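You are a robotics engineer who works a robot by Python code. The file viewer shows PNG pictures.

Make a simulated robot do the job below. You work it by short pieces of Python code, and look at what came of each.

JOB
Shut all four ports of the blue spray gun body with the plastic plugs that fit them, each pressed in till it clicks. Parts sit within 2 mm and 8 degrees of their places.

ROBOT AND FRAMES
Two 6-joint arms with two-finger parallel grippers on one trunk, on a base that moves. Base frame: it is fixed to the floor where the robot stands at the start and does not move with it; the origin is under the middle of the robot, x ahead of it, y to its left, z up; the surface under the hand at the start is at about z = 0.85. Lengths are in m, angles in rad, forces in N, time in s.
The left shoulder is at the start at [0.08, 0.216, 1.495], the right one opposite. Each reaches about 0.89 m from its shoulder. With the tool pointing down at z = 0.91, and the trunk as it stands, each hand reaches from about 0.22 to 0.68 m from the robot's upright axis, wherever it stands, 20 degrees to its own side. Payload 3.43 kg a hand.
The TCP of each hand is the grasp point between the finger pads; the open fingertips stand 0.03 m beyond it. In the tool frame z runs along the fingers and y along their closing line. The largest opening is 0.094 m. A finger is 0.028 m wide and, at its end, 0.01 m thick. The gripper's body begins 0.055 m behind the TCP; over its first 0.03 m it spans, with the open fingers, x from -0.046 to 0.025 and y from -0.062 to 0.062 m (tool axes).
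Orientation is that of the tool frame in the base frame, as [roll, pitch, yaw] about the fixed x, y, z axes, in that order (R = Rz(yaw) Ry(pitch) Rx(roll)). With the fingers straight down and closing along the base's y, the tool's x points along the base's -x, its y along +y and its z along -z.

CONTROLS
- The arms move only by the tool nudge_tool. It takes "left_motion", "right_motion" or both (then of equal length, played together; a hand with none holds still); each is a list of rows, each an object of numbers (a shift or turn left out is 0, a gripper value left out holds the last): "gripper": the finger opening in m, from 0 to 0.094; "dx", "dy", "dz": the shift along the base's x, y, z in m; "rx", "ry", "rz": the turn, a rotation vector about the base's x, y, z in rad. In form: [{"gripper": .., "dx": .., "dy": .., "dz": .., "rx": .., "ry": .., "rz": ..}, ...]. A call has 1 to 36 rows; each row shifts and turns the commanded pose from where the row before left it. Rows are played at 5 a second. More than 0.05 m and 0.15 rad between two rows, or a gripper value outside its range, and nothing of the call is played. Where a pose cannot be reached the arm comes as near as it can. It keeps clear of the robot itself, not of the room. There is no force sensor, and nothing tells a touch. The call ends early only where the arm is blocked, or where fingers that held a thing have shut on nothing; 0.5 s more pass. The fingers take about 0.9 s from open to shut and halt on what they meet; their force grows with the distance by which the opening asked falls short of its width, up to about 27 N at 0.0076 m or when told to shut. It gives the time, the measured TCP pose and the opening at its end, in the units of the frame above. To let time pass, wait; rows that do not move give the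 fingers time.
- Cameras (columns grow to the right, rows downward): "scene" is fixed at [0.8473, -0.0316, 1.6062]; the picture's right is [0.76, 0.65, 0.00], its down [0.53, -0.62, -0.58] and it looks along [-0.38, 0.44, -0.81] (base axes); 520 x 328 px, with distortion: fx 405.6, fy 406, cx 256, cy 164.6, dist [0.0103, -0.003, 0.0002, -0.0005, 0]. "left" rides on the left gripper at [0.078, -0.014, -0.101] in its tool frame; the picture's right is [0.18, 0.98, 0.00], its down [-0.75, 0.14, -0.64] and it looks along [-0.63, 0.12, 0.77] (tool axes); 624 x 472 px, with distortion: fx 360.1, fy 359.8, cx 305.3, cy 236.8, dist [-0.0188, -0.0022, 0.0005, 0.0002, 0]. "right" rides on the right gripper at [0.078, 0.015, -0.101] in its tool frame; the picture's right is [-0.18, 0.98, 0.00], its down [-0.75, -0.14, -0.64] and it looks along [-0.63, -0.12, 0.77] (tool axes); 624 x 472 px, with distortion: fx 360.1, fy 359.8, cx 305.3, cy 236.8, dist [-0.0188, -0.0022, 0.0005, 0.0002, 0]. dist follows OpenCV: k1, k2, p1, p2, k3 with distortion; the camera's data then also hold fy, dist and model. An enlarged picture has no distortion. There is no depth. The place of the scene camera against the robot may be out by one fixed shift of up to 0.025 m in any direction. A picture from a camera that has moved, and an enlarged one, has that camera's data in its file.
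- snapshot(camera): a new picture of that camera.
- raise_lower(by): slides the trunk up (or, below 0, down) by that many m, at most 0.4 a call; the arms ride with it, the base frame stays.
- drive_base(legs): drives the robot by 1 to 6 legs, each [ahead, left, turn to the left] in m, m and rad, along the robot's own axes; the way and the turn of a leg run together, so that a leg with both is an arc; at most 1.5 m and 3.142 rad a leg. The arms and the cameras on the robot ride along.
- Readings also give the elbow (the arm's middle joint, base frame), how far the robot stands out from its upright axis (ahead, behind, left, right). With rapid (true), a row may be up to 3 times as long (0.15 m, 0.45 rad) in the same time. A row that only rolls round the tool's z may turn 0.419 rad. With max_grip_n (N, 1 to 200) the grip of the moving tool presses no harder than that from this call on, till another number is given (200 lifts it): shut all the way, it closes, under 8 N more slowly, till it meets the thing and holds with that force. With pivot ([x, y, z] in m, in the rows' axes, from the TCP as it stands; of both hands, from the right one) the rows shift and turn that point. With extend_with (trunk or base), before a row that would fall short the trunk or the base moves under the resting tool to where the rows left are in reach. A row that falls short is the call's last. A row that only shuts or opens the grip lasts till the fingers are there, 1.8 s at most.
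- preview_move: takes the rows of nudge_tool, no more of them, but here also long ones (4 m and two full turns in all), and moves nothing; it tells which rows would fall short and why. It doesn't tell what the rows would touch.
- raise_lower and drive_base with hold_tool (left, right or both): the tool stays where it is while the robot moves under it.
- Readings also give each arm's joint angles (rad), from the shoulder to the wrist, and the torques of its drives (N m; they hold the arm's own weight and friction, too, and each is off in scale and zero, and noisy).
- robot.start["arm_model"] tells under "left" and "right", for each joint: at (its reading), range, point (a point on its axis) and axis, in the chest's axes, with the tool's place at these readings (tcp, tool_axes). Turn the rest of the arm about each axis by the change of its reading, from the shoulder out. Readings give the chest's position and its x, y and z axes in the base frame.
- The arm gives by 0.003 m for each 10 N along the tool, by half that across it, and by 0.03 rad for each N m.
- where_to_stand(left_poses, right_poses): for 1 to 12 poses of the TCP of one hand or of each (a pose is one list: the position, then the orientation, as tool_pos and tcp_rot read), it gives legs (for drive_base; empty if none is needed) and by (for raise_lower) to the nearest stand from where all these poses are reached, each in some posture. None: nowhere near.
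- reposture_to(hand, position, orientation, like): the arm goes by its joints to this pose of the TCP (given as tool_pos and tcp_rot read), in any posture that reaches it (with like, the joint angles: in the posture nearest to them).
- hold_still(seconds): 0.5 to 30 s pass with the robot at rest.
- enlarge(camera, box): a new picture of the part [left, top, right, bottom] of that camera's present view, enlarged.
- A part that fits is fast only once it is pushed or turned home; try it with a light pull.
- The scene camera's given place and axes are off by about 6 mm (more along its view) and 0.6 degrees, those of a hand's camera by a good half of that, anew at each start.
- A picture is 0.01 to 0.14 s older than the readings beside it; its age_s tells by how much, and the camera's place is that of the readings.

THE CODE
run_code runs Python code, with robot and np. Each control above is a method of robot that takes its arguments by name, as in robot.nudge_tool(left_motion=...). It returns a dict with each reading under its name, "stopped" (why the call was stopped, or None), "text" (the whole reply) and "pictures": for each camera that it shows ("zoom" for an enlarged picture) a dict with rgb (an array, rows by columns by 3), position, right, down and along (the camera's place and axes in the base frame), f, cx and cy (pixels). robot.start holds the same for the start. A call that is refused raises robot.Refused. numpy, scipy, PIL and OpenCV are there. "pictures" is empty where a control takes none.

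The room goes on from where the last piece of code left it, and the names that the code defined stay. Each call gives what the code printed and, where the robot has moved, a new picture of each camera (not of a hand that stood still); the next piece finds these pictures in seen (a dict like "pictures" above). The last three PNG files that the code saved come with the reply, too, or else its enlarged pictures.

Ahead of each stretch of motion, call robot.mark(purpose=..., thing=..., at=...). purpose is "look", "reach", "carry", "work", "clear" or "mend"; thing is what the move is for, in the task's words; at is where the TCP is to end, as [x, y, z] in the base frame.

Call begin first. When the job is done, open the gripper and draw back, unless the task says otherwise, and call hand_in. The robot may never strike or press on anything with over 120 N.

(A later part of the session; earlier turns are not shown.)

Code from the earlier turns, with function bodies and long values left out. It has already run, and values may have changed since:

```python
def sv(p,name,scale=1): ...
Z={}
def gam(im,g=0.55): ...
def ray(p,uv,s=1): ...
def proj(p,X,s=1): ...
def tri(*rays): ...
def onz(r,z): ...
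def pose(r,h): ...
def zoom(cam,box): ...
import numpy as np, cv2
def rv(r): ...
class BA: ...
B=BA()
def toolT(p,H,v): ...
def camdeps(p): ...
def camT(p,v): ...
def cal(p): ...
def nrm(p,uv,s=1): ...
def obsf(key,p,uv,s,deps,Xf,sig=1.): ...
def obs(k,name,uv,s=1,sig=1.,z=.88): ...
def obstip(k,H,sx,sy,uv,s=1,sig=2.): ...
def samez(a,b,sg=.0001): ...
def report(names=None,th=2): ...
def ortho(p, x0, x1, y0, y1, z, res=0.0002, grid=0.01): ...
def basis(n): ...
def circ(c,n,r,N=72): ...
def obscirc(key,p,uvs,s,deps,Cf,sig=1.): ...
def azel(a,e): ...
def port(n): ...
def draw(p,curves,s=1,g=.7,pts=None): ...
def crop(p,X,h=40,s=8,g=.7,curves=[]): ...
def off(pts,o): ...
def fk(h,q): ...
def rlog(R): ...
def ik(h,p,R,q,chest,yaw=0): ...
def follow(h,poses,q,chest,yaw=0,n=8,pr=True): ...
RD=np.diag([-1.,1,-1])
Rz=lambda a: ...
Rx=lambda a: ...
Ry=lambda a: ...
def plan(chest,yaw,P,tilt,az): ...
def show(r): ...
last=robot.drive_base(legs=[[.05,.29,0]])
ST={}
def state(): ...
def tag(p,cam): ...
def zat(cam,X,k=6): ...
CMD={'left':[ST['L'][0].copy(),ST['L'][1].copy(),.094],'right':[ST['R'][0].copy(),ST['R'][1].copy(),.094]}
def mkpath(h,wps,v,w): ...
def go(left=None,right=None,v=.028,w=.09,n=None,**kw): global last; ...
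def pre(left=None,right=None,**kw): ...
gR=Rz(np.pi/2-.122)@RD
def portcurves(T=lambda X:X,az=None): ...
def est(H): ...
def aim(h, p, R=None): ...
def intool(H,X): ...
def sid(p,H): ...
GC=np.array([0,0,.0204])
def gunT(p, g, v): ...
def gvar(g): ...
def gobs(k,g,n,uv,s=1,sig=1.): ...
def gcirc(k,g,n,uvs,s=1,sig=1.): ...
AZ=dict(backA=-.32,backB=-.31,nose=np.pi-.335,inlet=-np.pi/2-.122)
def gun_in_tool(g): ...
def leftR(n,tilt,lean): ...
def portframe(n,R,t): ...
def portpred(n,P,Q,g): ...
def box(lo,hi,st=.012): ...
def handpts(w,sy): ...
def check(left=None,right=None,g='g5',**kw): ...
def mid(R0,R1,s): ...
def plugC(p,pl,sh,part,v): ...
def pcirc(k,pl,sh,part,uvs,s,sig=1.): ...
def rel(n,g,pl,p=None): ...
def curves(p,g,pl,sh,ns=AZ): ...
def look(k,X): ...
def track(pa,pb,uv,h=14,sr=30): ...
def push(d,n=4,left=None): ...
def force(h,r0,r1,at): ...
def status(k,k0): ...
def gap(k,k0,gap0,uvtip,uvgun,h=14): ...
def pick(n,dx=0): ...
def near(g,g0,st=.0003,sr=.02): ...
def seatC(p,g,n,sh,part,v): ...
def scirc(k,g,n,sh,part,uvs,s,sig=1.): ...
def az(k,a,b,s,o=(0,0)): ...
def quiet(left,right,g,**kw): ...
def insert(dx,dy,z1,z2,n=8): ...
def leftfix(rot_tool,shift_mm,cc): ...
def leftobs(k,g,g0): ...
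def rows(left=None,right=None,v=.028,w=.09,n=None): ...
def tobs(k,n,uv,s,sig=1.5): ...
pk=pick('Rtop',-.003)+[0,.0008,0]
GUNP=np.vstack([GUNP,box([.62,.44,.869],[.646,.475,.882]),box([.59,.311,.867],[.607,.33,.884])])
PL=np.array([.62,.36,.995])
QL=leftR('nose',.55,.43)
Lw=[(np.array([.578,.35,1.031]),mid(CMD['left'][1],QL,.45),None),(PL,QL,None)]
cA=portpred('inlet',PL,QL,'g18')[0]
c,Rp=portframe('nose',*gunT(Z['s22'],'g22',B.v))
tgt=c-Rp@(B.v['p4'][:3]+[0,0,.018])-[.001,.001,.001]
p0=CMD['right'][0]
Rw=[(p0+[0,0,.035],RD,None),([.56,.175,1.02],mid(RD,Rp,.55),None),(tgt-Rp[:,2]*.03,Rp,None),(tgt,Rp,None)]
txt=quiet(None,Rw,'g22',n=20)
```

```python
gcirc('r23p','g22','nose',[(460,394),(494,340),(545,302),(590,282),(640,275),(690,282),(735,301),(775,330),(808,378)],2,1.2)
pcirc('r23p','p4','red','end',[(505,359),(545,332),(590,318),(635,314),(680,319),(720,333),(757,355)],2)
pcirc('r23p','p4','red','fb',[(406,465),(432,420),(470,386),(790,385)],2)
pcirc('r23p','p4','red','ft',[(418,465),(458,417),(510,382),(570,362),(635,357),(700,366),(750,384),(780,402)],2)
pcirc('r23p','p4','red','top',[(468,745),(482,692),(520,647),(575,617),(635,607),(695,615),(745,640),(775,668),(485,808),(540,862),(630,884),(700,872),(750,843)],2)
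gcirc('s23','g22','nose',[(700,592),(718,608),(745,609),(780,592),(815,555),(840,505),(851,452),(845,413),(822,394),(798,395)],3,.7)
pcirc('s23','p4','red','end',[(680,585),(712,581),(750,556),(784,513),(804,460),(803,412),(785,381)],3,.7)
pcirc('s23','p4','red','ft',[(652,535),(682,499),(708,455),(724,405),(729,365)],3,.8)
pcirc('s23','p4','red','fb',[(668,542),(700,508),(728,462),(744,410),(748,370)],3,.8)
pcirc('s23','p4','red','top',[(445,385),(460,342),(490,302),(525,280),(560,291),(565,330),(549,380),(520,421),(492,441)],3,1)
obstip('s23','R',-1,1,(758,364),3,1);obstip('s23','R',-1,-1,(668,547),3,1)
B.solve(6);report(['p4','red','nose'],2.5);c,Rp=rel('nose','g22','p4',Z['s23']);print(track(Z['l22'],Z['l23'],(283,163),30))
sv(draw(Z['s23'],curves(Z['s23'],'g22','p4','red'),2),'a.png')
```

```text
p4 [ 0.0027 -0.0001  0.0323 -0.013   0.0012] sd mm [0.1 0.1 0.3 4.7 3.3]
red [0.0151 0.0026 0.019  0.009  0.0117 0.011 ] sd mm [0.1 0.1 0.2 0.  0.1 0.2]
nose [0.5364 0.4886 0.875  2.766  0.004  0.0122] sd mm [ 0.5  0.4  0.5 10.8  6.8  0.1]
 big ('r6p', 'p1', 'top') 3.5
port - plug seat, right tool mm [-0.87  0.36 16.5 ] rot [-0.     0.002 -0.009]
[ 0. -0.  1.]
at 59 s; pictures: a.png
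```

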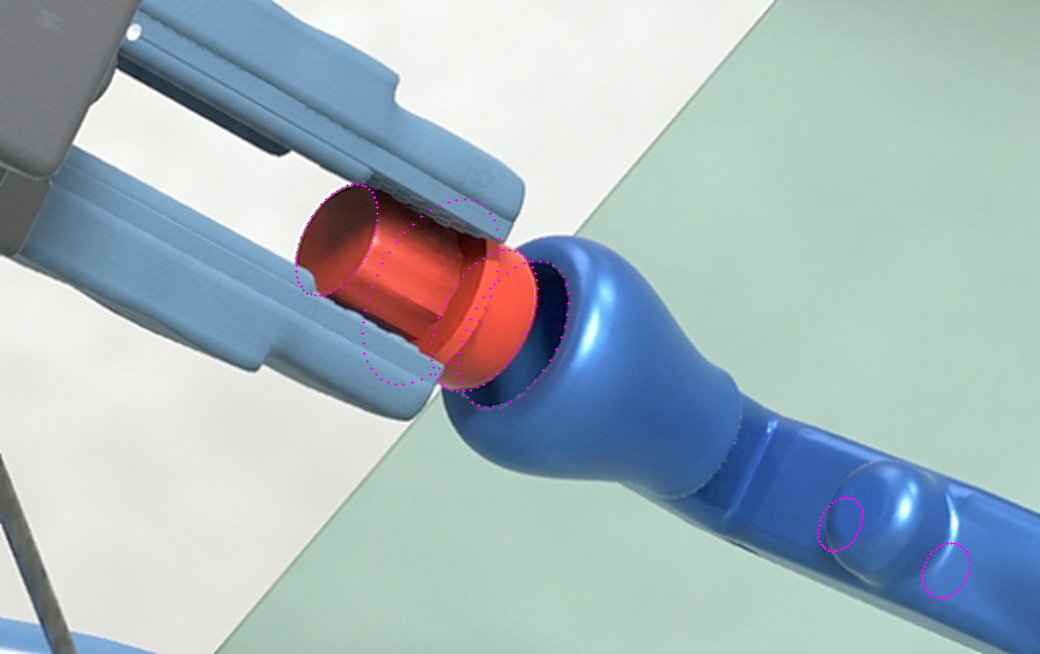

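```python
def lroll(a):
    p,R=CMD['left'][:2]; g=p+R@GC; D=rv(CMD['right'][1][:,1]*a); return [(g+D@(p-g),D@R,None)]
robot.mark(purpose='work',thing="red plug into the nose port",at=list(map(float,c-Rp@B.v['p4'][:3])))
p,R=CMD['right'][:2];DELAY=[6,2]
go(lroll(.03),[(p+R@[-.8,.36,2.5]/1000,None,None),(p+R@[-.8,.36,20]/1000,None,None)],n=10);DELAY=[0,0]
look('24',c);status('24','23');gap('24','23',16.5,(530/3,360/3),(905/3,400/3),18)
Z['r24p']=zoom('right',[218,92,396,227]);sv(gam(Z['r24p']['rgb'],.6),'b.png',2)
```

```text
t 61.7 stopped None
left [0.6186 0.3633 0.9925] [ 2.137 -0.177 -0.107] w 0.0358 
   q [ 0.058  0.414  0.     1.031  1.012 -1.552  2.796] tq [-1.75 18.01  0.1   8.28  3.4  -1.07  0.99]
right [0.4875 0.2863 1.0393] [2.548 0.477 3.019] w 0.0183 
   q [-0.375 -0.183  0.     2.054  0.339 -1.204  0.339] tq [-0.88  6.23 -0.38  5.86  0.35  0.84  0.03]
left now [0.6184 0.3625 0.9922] meas-cmd mm [-1.6  2.4 -2.7] mrad [ 12.2 -21.5  -9.6]
right now [0.4875 0.2866 1.0411] meas-cmd mm [ 0.8 -0.5  3.3] mrad [-0.4  1.9  2. ]
force on right (tool) [-0.2 -0.4 -8. ] on left [0.8 0.4 8.1]
gun in grip px [1.77 1.   0.99] [-1.2   0.05  0.97]
plug px [51.18 17.21  0.99] gun px [ 9.95 -3.92  0.82] px/mm [2.3322 1.2916] gap mm -0.90 lateral 0.46
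at 62 s; pictures: scene, right, c.png, b.png
```

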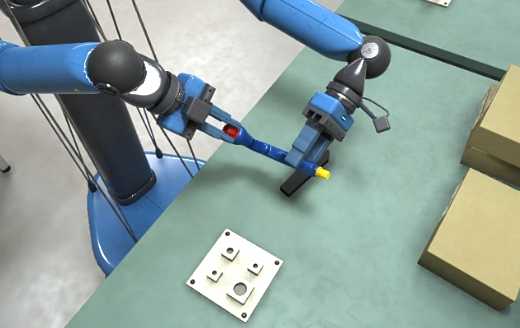

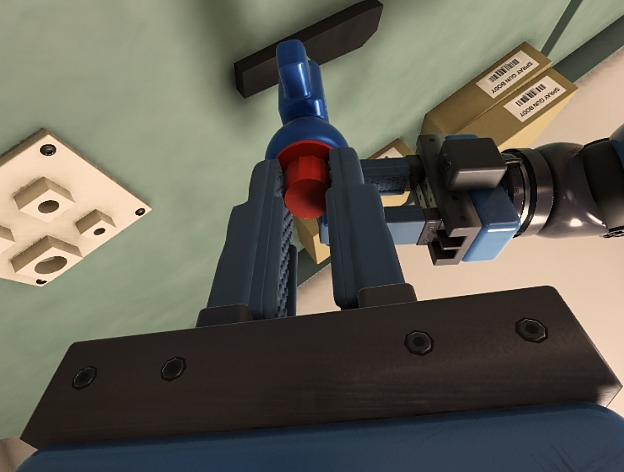

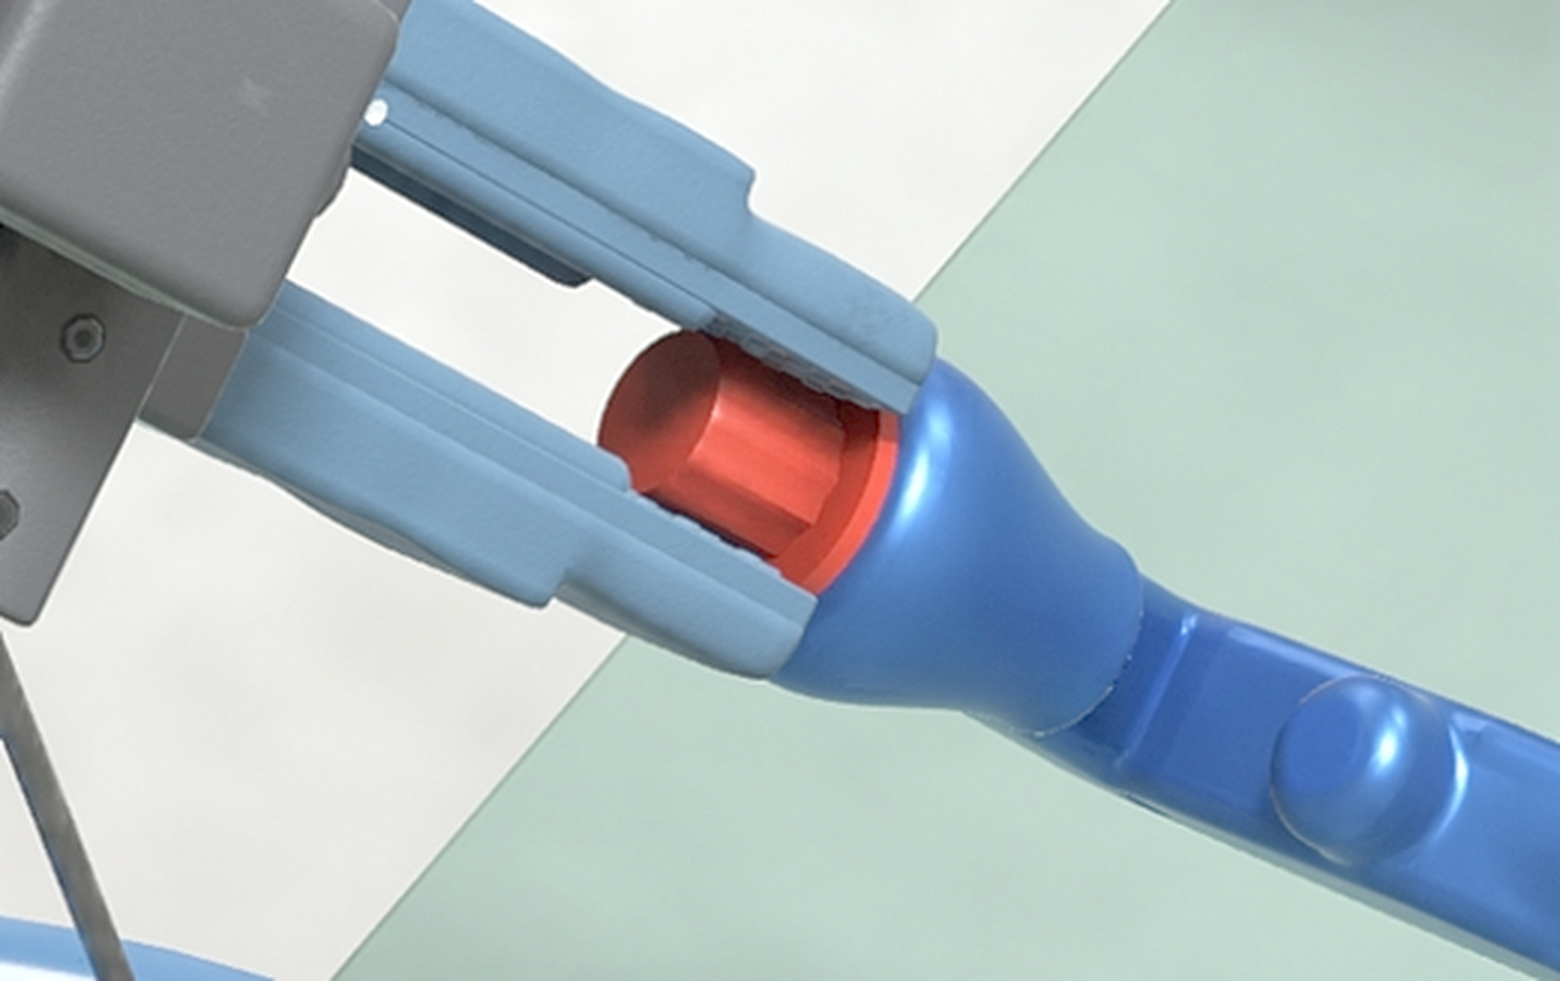

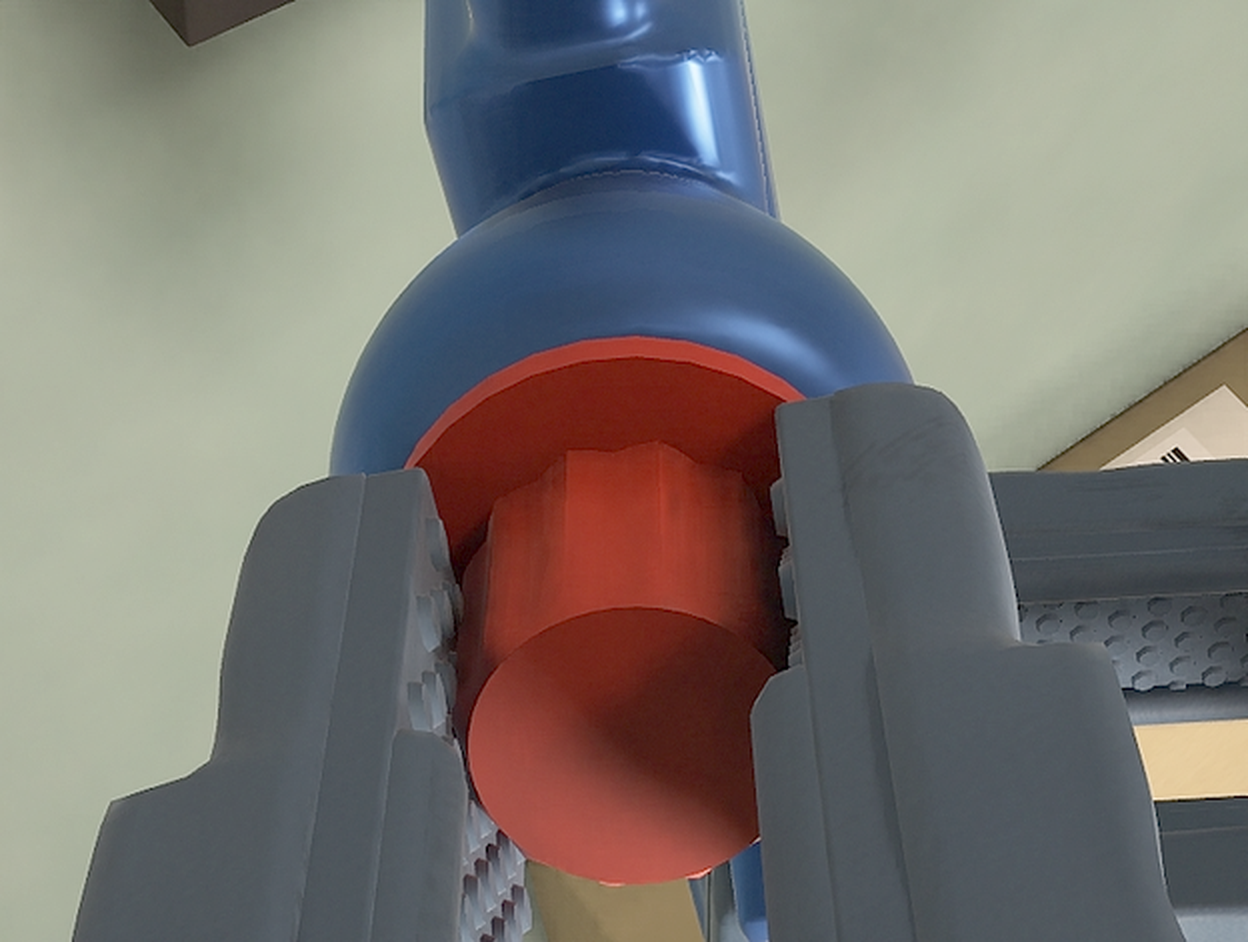

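```python
push([0,0,-6.5],4,left=lroll(-.04));look('25',c);status('25','23');gap('25','24',0,(684/3,412/3),(1120/3,590/3),22)
Z['r25p']=zoom('right',[218,92,396,227]);sv(gam(Z['r25p']['rgb'],.6),'b.png',1);sv(gam(Z['s25']['rgb'],.6),'c.png',2)
print('plug in right cam',track(Z['r24p'],Z['r25p'],(315,200),35),'gun in right cam',track(Z['r24p'],Z['r25p'],(230,120),25))
```

```text
t 62.8 stopped None
left [0.6178 0.3607 0.9941] [ 2.13  -0.182 -0.118] w 0.0353 
   q [ 0.054  0.414  0.     1.033  1.019 -1.557  2.791] tq [ 1.14 17.93  0.17  7.82  1.38  0.51 -0.01]
right [0.4859 0.2842 1.0418] [2.549 0.48  3.018] w 0.0183 
   q [-0.374 -0.188  0.     2.066  0.333 -1.21   0.34 ] tq [-0.47  5.5  -0.35  8.97  0.45  0.49  0.03]
left now [0.617  0.3613 0.9949] meas-cmd mm [-3.   1.3 -0.2] mrad [0.3 8.1 2.5]
right now [0.4847 0.2861 1.0429] meas-cmd mm [0.9 2.4 0.4] mrad [-5.8  1.1 -1.1]
force on right (tool) [-1.7 -0.3  5.1] on left [ 1.2  0.7 -2.9]
gun in grip px [0.88 2.04 0.99] [-0.67  0.09  0.96]
plug px [-7.96 -3.07  1.  ] gun px [-7.36 -1.65  0.99] px/mm [2.3391 1.2954] gap mm 0.43 lateral 0.29
plug in right cam [-0.04  0.03  0.98] gun in right cam [-0.85  0.83  1.  ]
at 63 s; pictures: scene, b.png, c.png
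```

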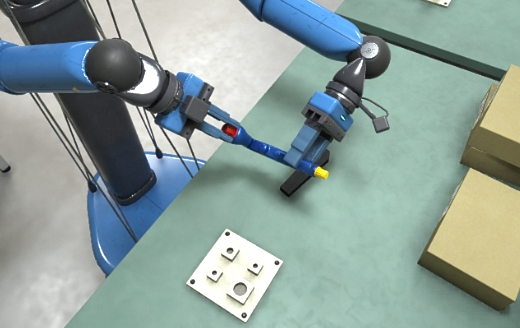

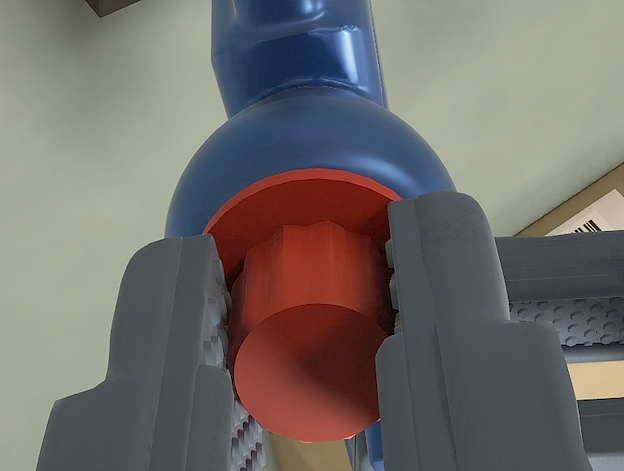

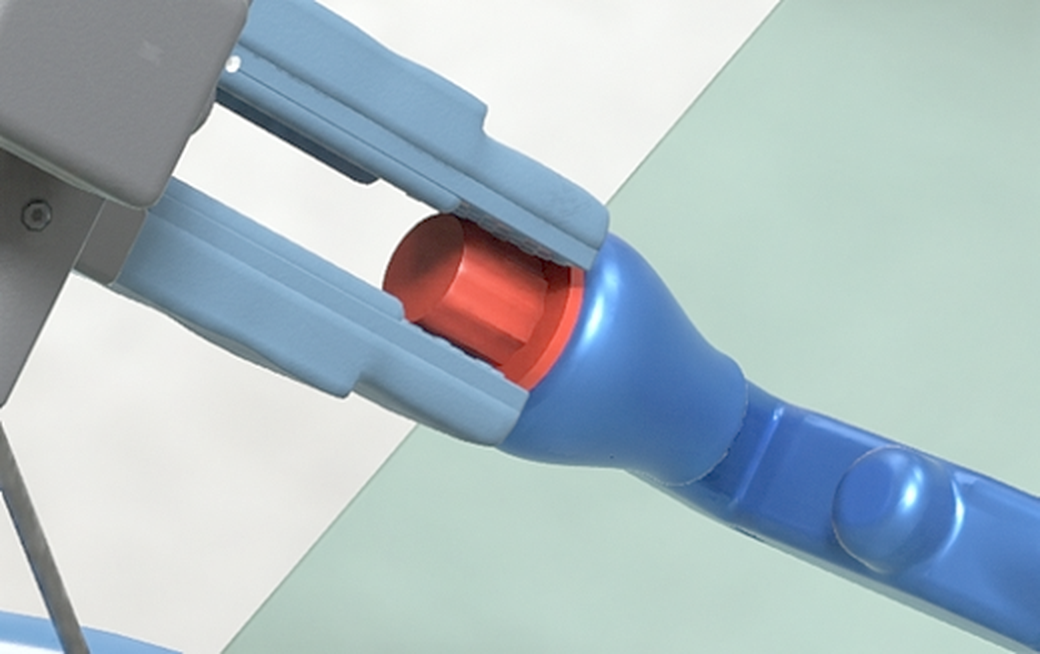

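```python
R,t=gun_in_tool('g22');QH=R.T;PH=-R.T@t;print(PH,QH)
GUNP=np.vstack([GUNP,box([.515,.48,.86],[.535,.505,.89])])
R0=CMD['right'][1];p0=CMD['right'][0];Q0=CMD['left'][1]
Rw=[(p0-R0[:,2]*.04,R0,None),([.47,.17,1.09],R0,None)]
Lw=[([.607,.366,.975],mid(Q0,QH,.6),None),(PH+[.001,0,.014],QH,None)]
DELAY=[3,16];check(Lw,Rw,'g22',n=28)
```

```text
[0.5969 0.3697 0.8952] [[-0.1048 -0.9944  0.0115]
 [-0.9821  0.1053  0.1562]
 [-0.1566  0.005  -0.9877]]
gun z, L z, R z, hand-hand, hand-gun, margins
[[0.921 0.952 1.003 0.099 0.003 0.221 0.49 ]
 [0.921 0.952 1.01  0.106 0.002 0.221 0.459]
 [0.921 0.952 1.019 0.115 0.008 0.221 0.415]
 [0.921 0.952 1.028 0.124 0.019 0.226 0.374]
 [0.92  0.952 1.033 0.131 0.03  0.238 0.351]
 [0.919 0.951 1.038 0.14  0.044 0.257 0.33 ]
 [0.917 0.951 1.042 0.148 0.061 0.283 0.312]
 [0.915 0.95  1.045 0.156 0.08  0.316 0.3  ]
 [0.913 0.949 1.047 0.166 0.099 0.355 0.294]
 [0.911 0.948 1.048 0.175 0.119 0.342 0.293]
 [0.909 0.947 1.048 0.183 0.138 0.32  0.294]
 [0.907 0.945 1.048 0.187 0.154 0.3   0.295]
 [0.905 0.943 1.048 0.187 0.169 0.283 0.295]
 [0.904 0.942 1.048 0.181 0.184 0.269 0.295]
 [0.903 0.94  1.048 0.176 0.196 0.259 0.295]
 [0.902 0.938 1.048 0.171 0.197 0.253 0.295]
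 [0.901 0.936 1.048 0.167 0.196 0.251 0.295]
 [0.901 0.933 1.048 0.164 0.196 0.255 0.295]
 [0.899 0.928 1.048 0.161 0.198 0.271 0.295]
 [0.894 0.922 1.048 0.153 0.202 0.295 0.295]
 [0.889 0.914 1.048 0.146 0.208 0.326 0.295]
 [0.884 0.907 1.048 0.139 0.214 0.359 0.295]
 [0.879 0.899 1.048 0.13  0.22  0.394 0.295]
 [0.875 0.892 1.048 0.123 0.225 0.426 0.295]
 [0.872 0.886 1.048 0.118 0.23  0.454 0.295]
 [0.87  0.881 1.048 0.112 0.234 0.475 0.295]
 [0.868 0.878 1.048 0.109 0.236 0.489 0.295]
 [0.868 0.877 1.048 0.108 0.237 0.494 0.295]]
{'left': array([-0.34,  0.43,  0.  ,  1.04, -0.15, -1.51,  1.82]), 'right': array([ 0.03, -0.25,  0.  ,  2.27,  0.55, -1.51,  0.06])}
every row is in reach
at 63 s; pictures: scene
```

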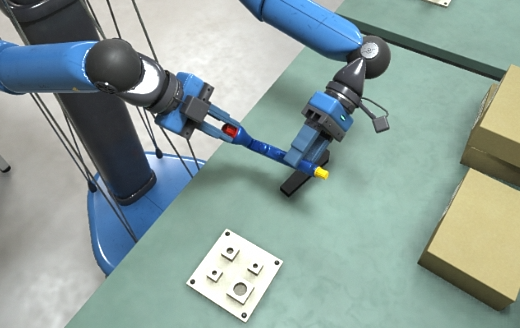

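```python
robot.mark(purpose='clear',thing='red plug',at=[.47,.17,1.09])
go(right=[(None,None,.05)],n=1)
robot.mark(purpose='carry',thing='blue spray gun body back onto its strip',at=list(map(float,PH)))
go(Lw,Rw,n=28);DELAY=[0,0]
Z['l26']=zoom('left',[170,0,460,300]);Z['s26']=zat('scene',[.59,.42,.89],3.8);Z['r26']=zat('right',[.58,.41,.885],3)
sv(gam(Z['l26']['rgb'],.6),'a.png',2);sv(gam(Z['r26']['rgb'],.6),'b.png',2);sv(gam(Z['s26']['rgb'],.7),'c.png',3)
```

```text
t 63.8 stopped None
left [0.6188 0.3605 0.9947] [ 2.132 -0.187 -0.12 ] w 0.0353 
   q [ 0.054  0.415  0.     1.028  1.018 -1.552  2.782] tq [ 0.04 17.49  0.18  7.64  1.75 -0.3   0.18]
right [0.4851 0.2841 1.0428] [2.549 0.48  3.018] w 0.0497 
   q [-0.375 -0.19   0.     2.072  0.332 -1.213  0.344] tq [-0.41  5.83 -0.38  8.39  0.31  0.76 -0.02]
left now [0.6185 0.3612 0.9951] meas-cmd mm [-1.5  1.2  0.1] mrad [1.  1.8 1.9]
right now [0.4849 0.2852 1.0424] meas-cmd mm [ 1.1  1.5 -0.1] mrad [-6.1  0.5 -0.1]
t 69.7 stopped None
left [0.596  0.3688 0.9091] [ 3.132  0.167 -1.67 ] w 0.0353 
   q [-0.358  0.428  0.     1.042 -0.161 -1.522  1.84 ] tq [ 0.69 17.02  0.04  7.16 -0.37  0.44 -0.11]
right [0.4711 0.1692 1.0902] [2.549 0.48  3.018] w 0.0497 
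   q [ 0.045 -0.248  0.     2.274  0.553 -1.511  0.047] tq [-0.67  4.48 -0.33  7.83  0.46  0.59  0.  ]
left now [0.5963 0.3688 0.9103] meas-cmd mm [-1.6 -0.9  1.2] mrad [8.1 1.5 9.4]
right now [0.4705 0.171  1.0913] meas-cmd mm [0.5 1.  1.3] mrad [-5.4  1.1  0.2]
at 70 s; pictures: scene, right, left, a.png, b.png, c.png
```

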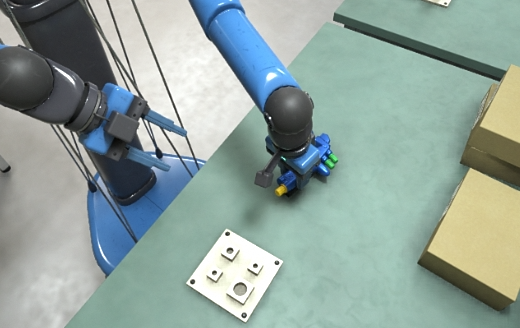

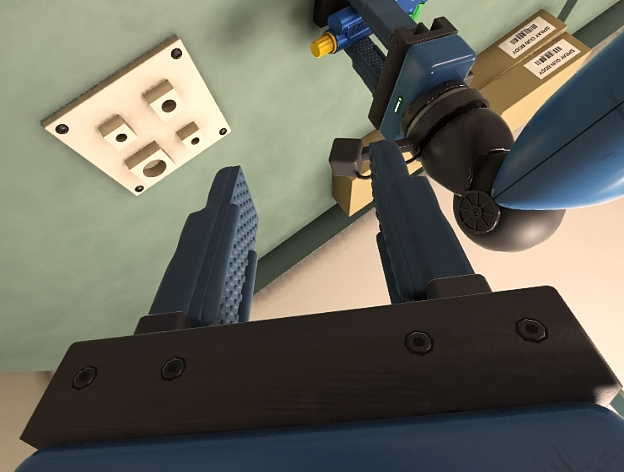

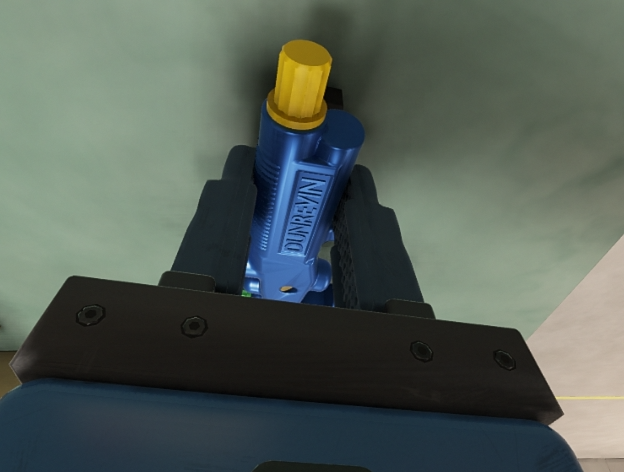

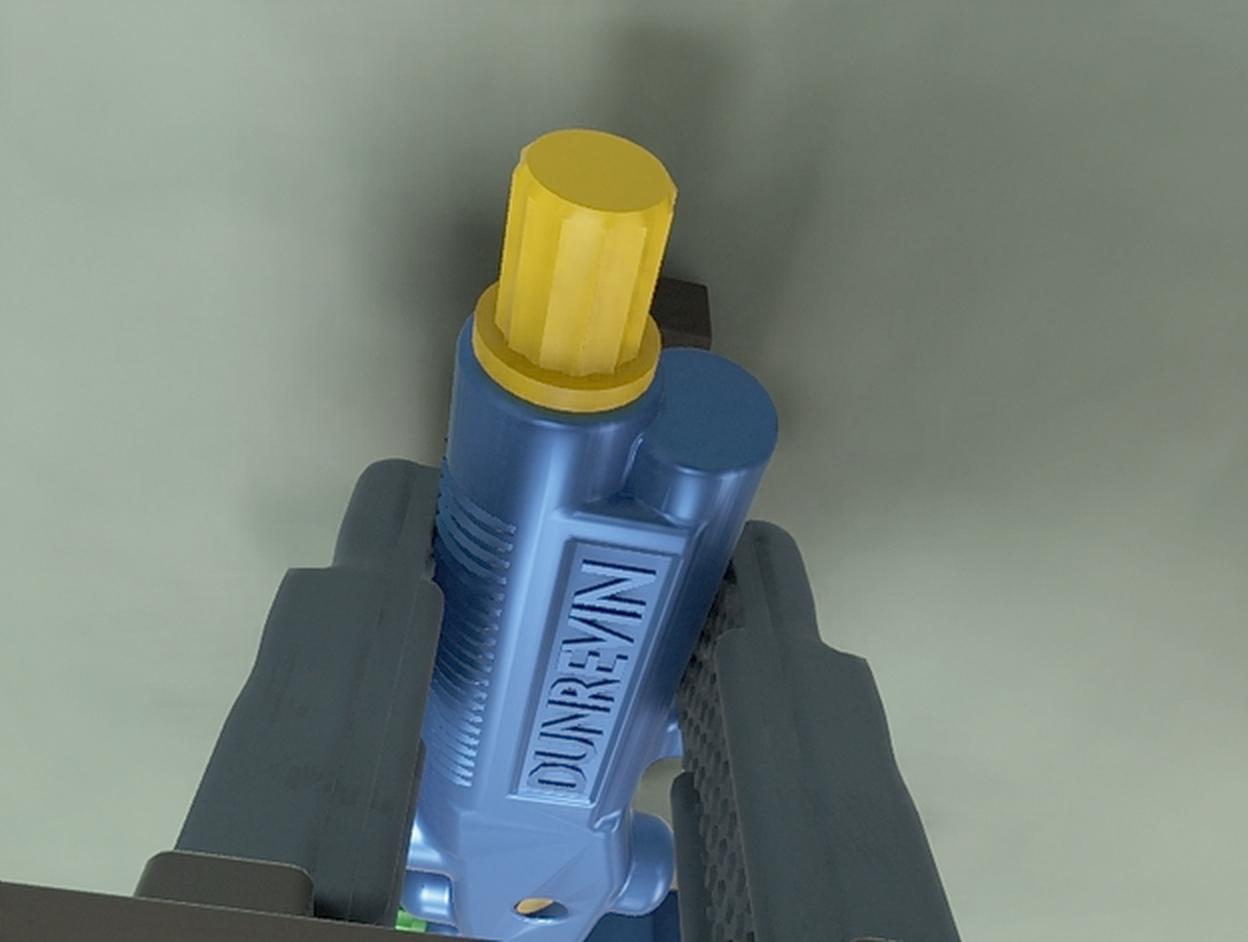

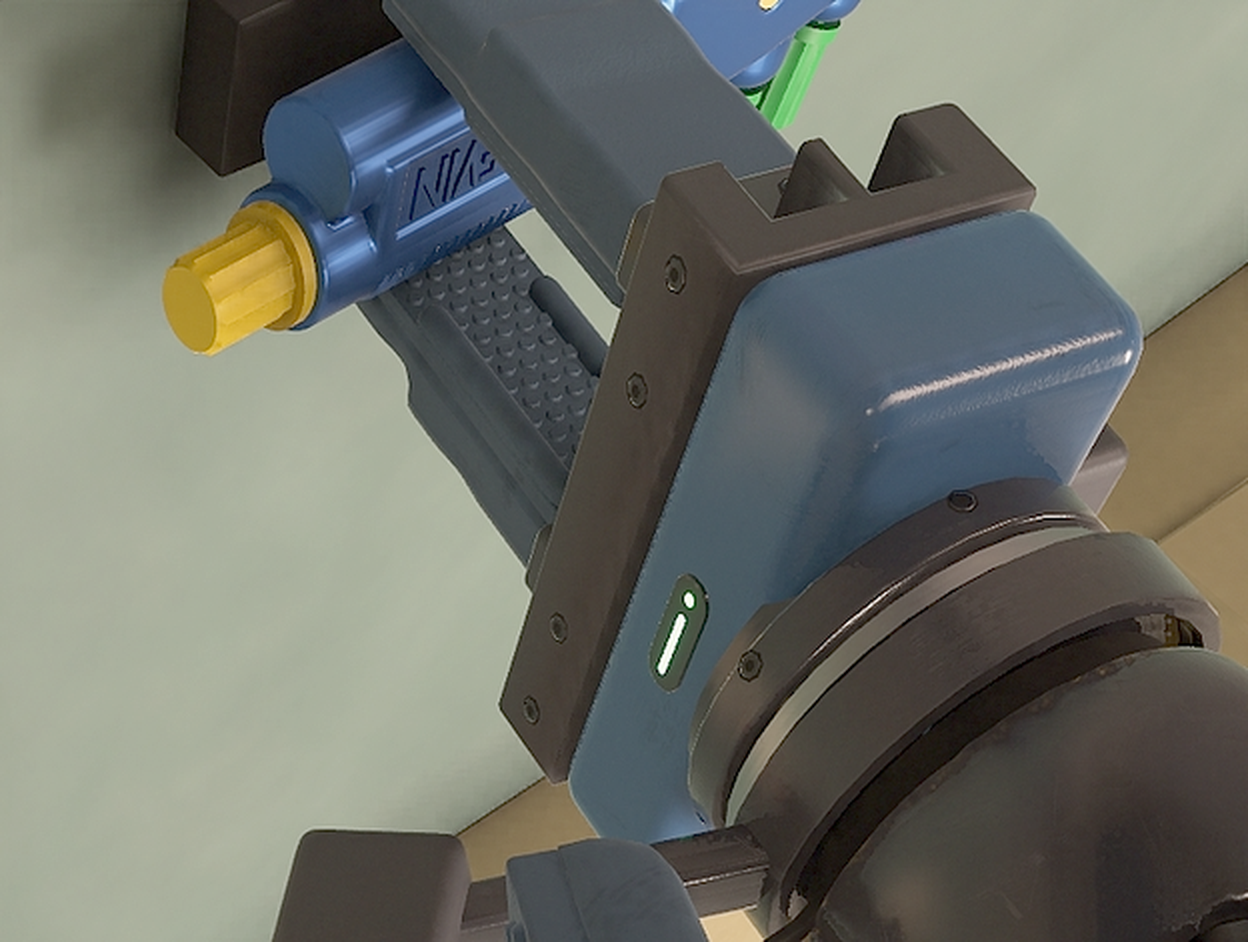

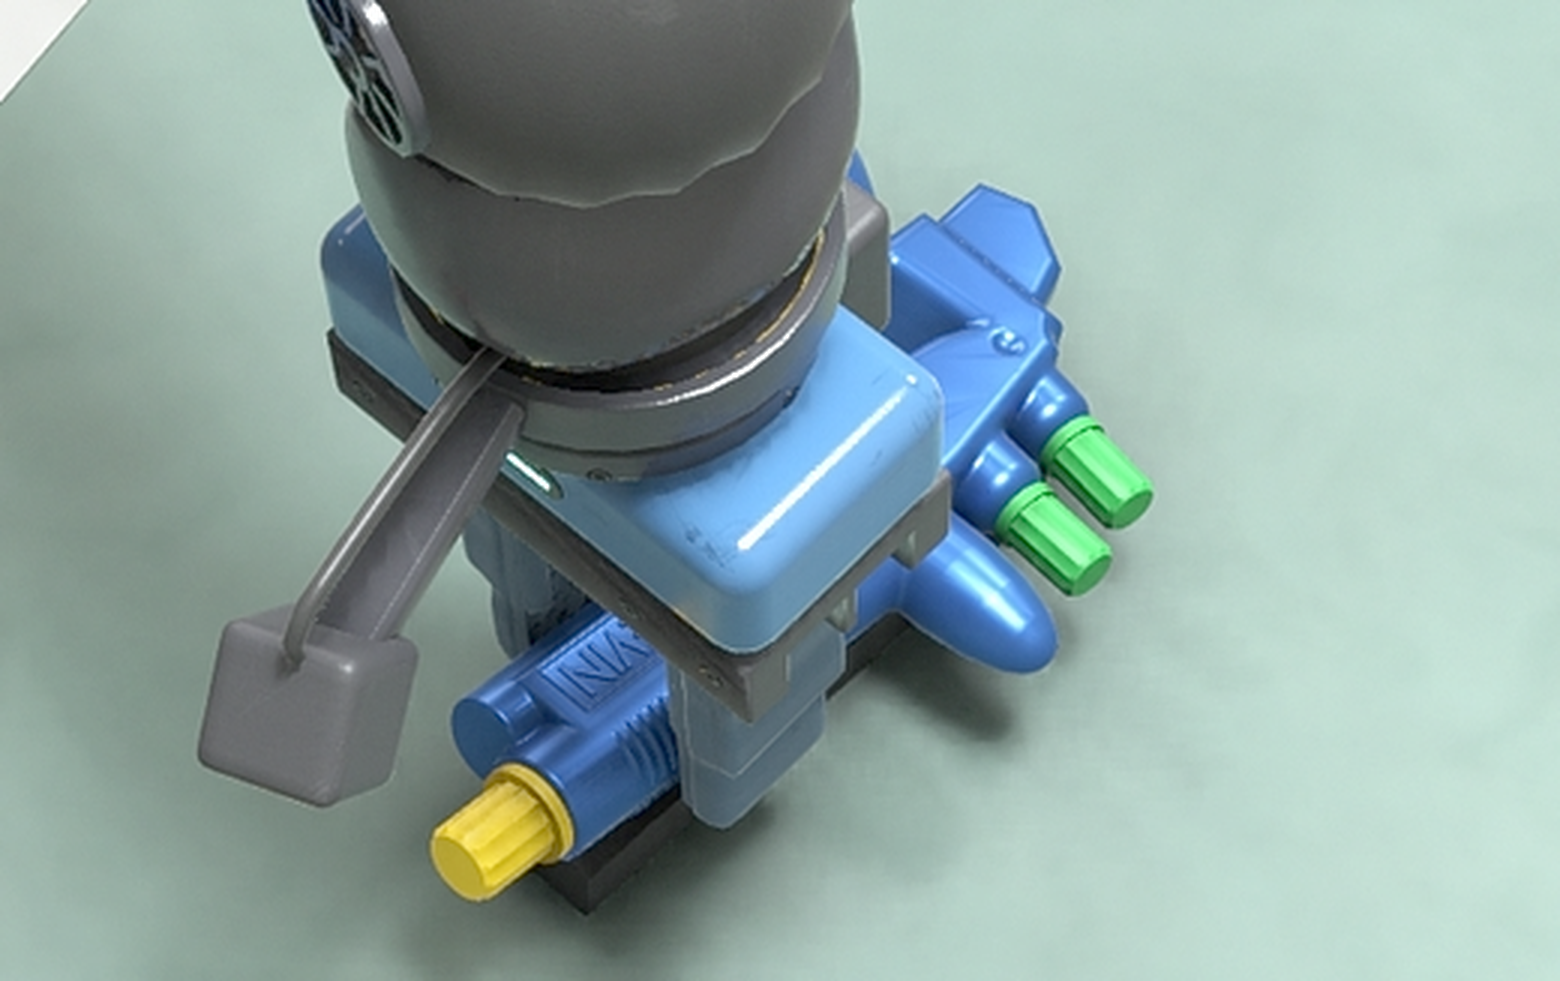

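```python
near('g26','g22',.002,.15)
for n,b in dict(lab1=(594,808),lab2=(507,797),lab3=(687,555),lab4=(566,537),Dc=(573,794),Nc=(655,571)).items(): gobs('l26','g26',n,b,2,1.5)
scirc('l26','g26','inlet','yellow','top',[(524,160),(540,138),(575,128),(620,137),(655,159),(671,187),(658,205),(620,212),(575,203),(538,181)],2,1)
gobs('s26','g26','dimple',(1008,342),3,1.2);gobs('s26','g26','fin',(980,187),3,1.2);gobs('r26','g26','Nc',(419,173),2,1.5)
scirc('s26','g26','inlet','yellow','top',[(432,847),(445,836),(468,852),(484,882),(477,900),(455,892),(437,868)],3,.8)
B.solve(5);report(['g26'],2.5)
R,t=gunT(Z['l26'],'g26',B.v);print('rot',rlog(R))
for X in ([.593,.346,.8638],[.598,.373,.8638],[.595,.485,.8638]): print(R@X+t-X)
```

```text
g26 [-0.0004 -0.0011  0.0021  0.0187  0.2516  0.0117] sd mm [ 0.4  0.4  0.6 20.3  5.6  3.5]
 big ('r6p', 'p1', 'top') 3.5
 big ('s26', 'seat', 'inlet', 'top') 8.7
rot [-0.0882  0.0035  0.012 ]
[-0.0006 -0.003   0.0158]
[-0.0009 -0.003   0.0134]
[-0.0023 -0.0035  0.0035]
at 70 s; pictures: none, as the robot has not moved
```

```python
p,Q=CMD['left'][:2];g=p+Q@(GC+[0,0,.002]);D=rv([.06,0,-.008]);ref=last
go(left=[(g+D@(p-g)+[.002,.0025,-.0135],D@Q,None)],n=6)
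print('force',force('left',ref,last,g))
Z['l27']=zoom('left',[170,0,460,300]);Z['s27']=zat('scene',[.59,.42,.89],3.8);Z['r27']=zat('right',[.59,.35,.87],5)
sv(gam(Z['l27']['rgb'],.6),'a.png',1);sv(gam(Z['r27']['rgb'],.5),'b.png',1.5);sv(draw(Z['s27'],[np.array([B.v[n] for n in ('dimple','fin','Nc','lab3','lab4')])]+[circ(*port(n)(B.v),30) for n in AZ],3),'c.png')
```

```text
t 71.4 stopped None
left [0.5993 0.3701 0.8963] [ 3.123  0.227 -1.685] w 0.0353 
   q [-0.375  0.468  0.     0.927 -0.215 -1.475  1.861] tq [ 0.61 17.33  0.05  7.08 -0.46  0.33 -0.19]
right [0.4711 0.1694 1.0902] [2.549 0.48  3.018] w 0.0497 
   q [ 0.045 -0.248  0.     2.274  0.553 -1.513  0.049] tq [-0.57  4.83 -0.48  7.92  0.44  0.56  0.02]
left now [0.5976 0.3709 0.8972] meas-cmd mm [-2.3  0.1  1.7] mrad [6.6 4.  3. ]
right now [0.4706 0.1711 1.0913] meas-cmd mm [0.6 1.1 1.3] mrad [-5.5  1.2  0.4]
force [ 0.304  -0.3323 -0.8722]
at 71 s; pictures: scene, left, a.png, b.png, c.png
```

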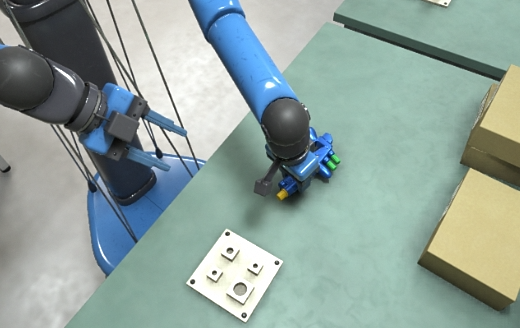

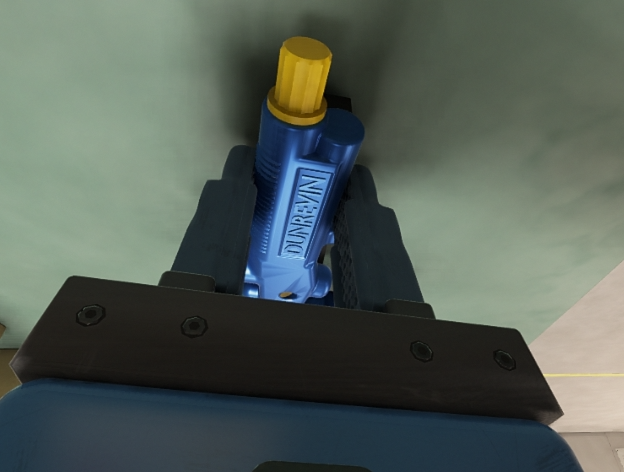

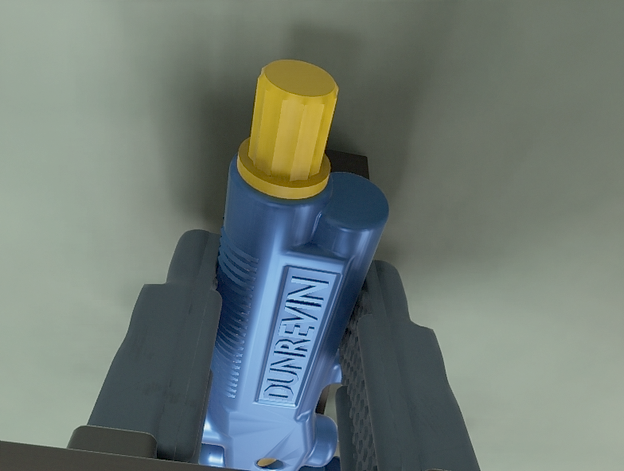

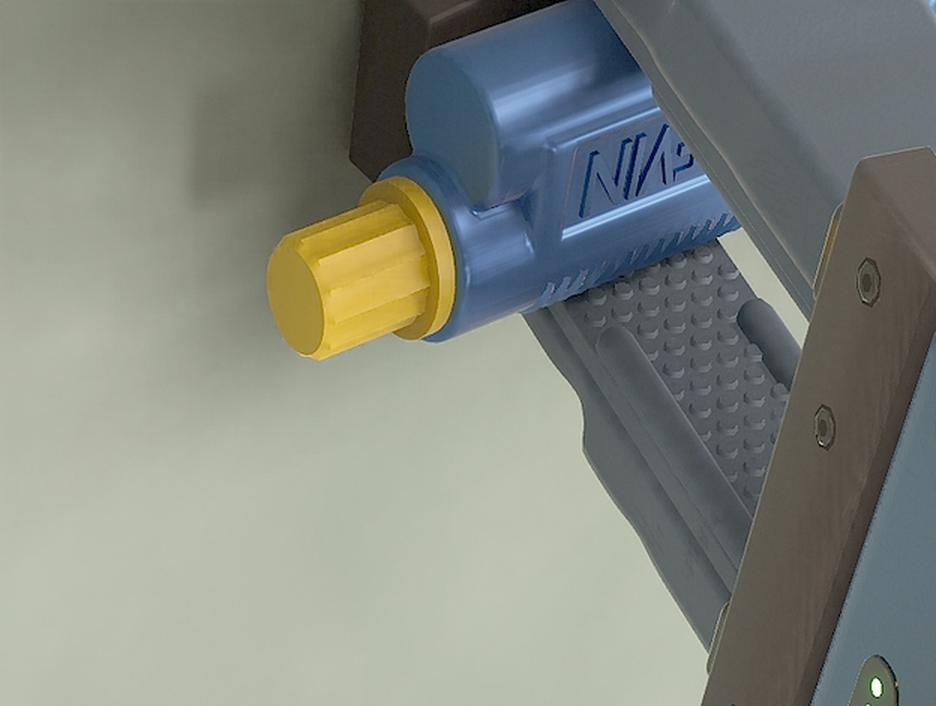

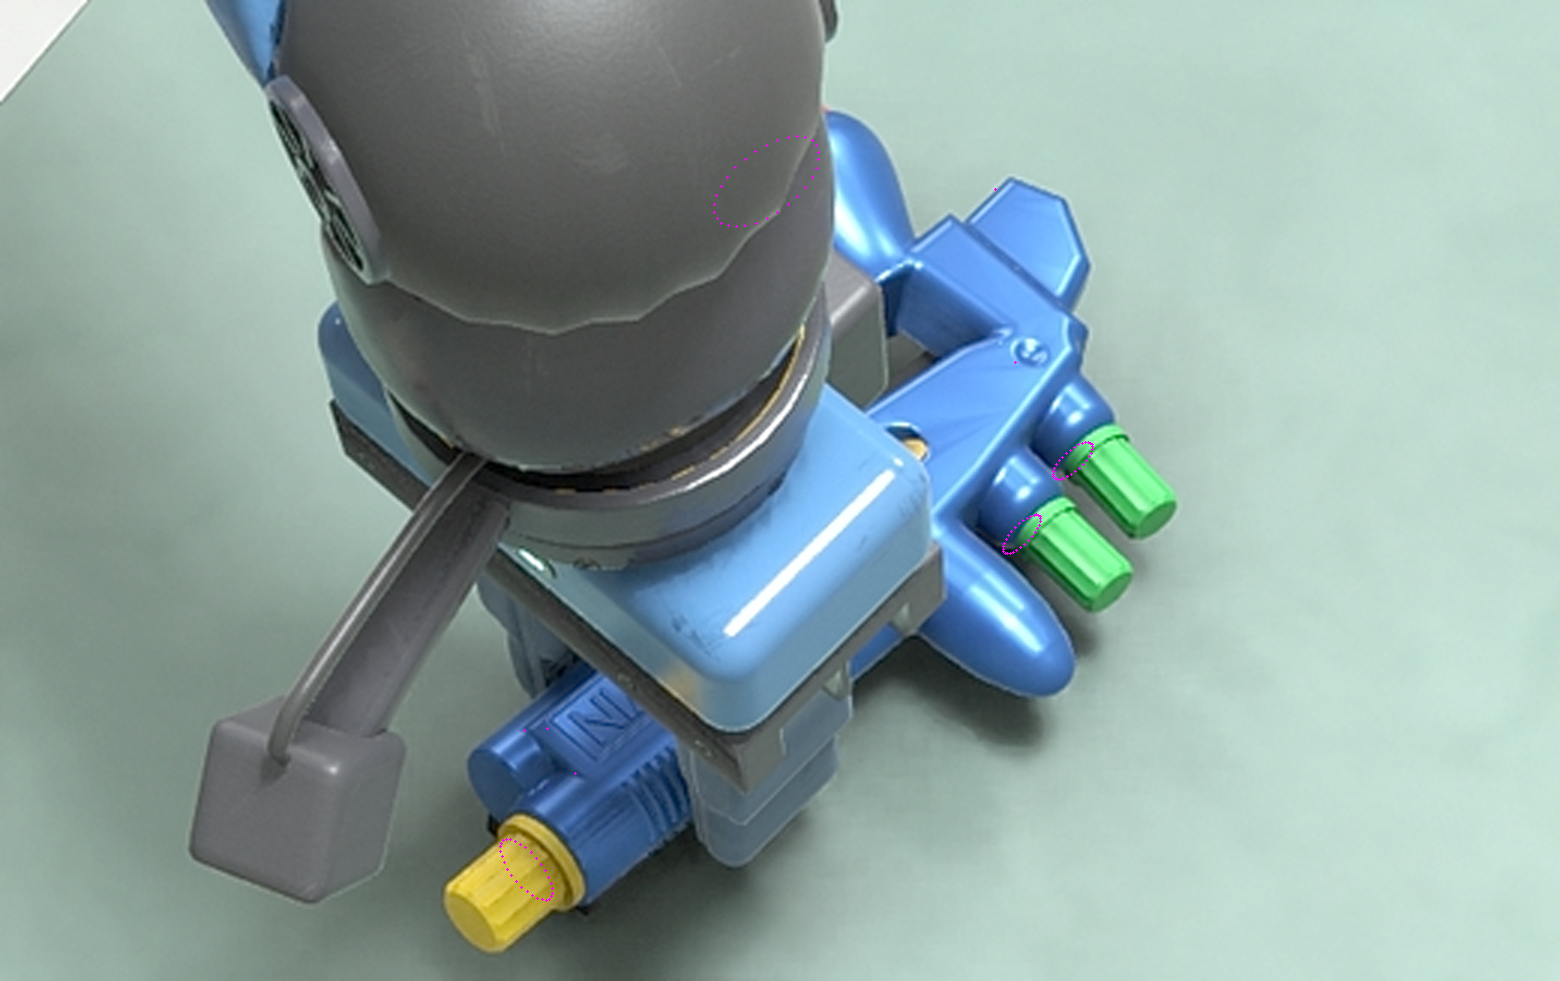

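```python
go(left=[(CMD['left'][0]+[0,0,-.0015],None,None)],n=1)
robot.mark(purpose='clear',thing='blue spray gun body',at=[.53,.44,1.01])
go(left=[(None,None,.058)],n=1)
p,Q=CMD['left'][:2]
go(left=[(p-Q[:,2]*.045,Q,None),([.53,.44,1.01],gR,None)],n=11)
Z['l28']=zat('left',[.57,.475,.875],2.2);Z['s28']=zat('scene',[.585,.42,.88],3.5)
sv(gam(Z['l28']['rgb'],.65),'a.png',2);sv(gam(Z['s28']['rgb'],.8),'b.png',3)
```

```text
t 71.9 stopped None
left [0.5993 0.3701 0.8961] [ 3.125  0.227 -1.686] w 0.0353 
   q [-0.375  0.471  0.     0.92  -0.215 -1.47   1.861] tq [ 1.16 17.06  0.26  6.3  -0.58  0.52 -0.14]
right [0.4698 0.1686 1.0911] [2.549 0.48  3.018] w 0.0497 
   q [ 0.045 -0.248  0.     2.274  0.553 -1.511  0.047] tq [-0.6   4.62 -0.39  7.75  0.45  0.63 -0.02]
left now [0.5975 0.3709 0.8969] meas-cmd mm [-2.3  0.   3. ] mrad [7.  3.  3.5]
right now [0.4698 0.1715 1.0913] meas-cmd mm [-0.2  1.5  1.3] mrad [-4.6  0.4  0.2]
t 72.6 stopped None
left [0.6007 0.3715 0.8929] [ 3.128  0.224 -1.692] w 0.0577 
   q [-0.372  0.464  0.     0.925 -0.213 -1.459  1.852] tq [ 0.13 16.14  0.19  6.66 -0.17 -0.02 -0.04]
right [0.4719 0.1702 1.0906] [2.55  0.479 3.019] w 0.0497 
   q [ 0.045 -0.248  0.     2.274  0.553 -1.513  0.049] tq [-0.73  5.01 -0.36  7.98  0.45  0.57  0.01]
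left now [0.6005 0.3735 0.8943] meas-cmd mm [0.6 2.7 0.4] mrad [ 0.2 -3.8 -3.7]
right now [0.471  0.1709 1.091 ] meas-cmd mm [1.  0.9 1. ] mrad [-6.3  1.1  0.3]
t 75.3 stopped None
left [0.5298 0.4423 1.0081] [ 3.14   0.008 -1.695] w 0.0577 
   q [-0.169  0.157  0.     1.756 -0.007 -1.911  1.613] tq [-0.18 12.18  0.15  6.58 -0.07  0.08  0.04]
right [0.4715 0.1699 1.0907] [2.549 0.48  3.019] w 0.0497 
   q [ 0.045 -0.248  0.     2.274  0.553 -1.513  0.049] tq [-0.73  4.57 -0.36  7.92  0.43  0.61  0.01]
left now [0.5278 0.4411 1.008 ] meas-cmd mm [-2.2  1.1 -2. ] mrad [ 2.9 -1.9 -0.9]
right now [0.4705 0.1706 1.0911] meas-cmd mm [0.5 0.6 1.1] mrad [-6.1  0.6  0.2]
at 75 s; pictures: scene, left, a.png, b.png
```

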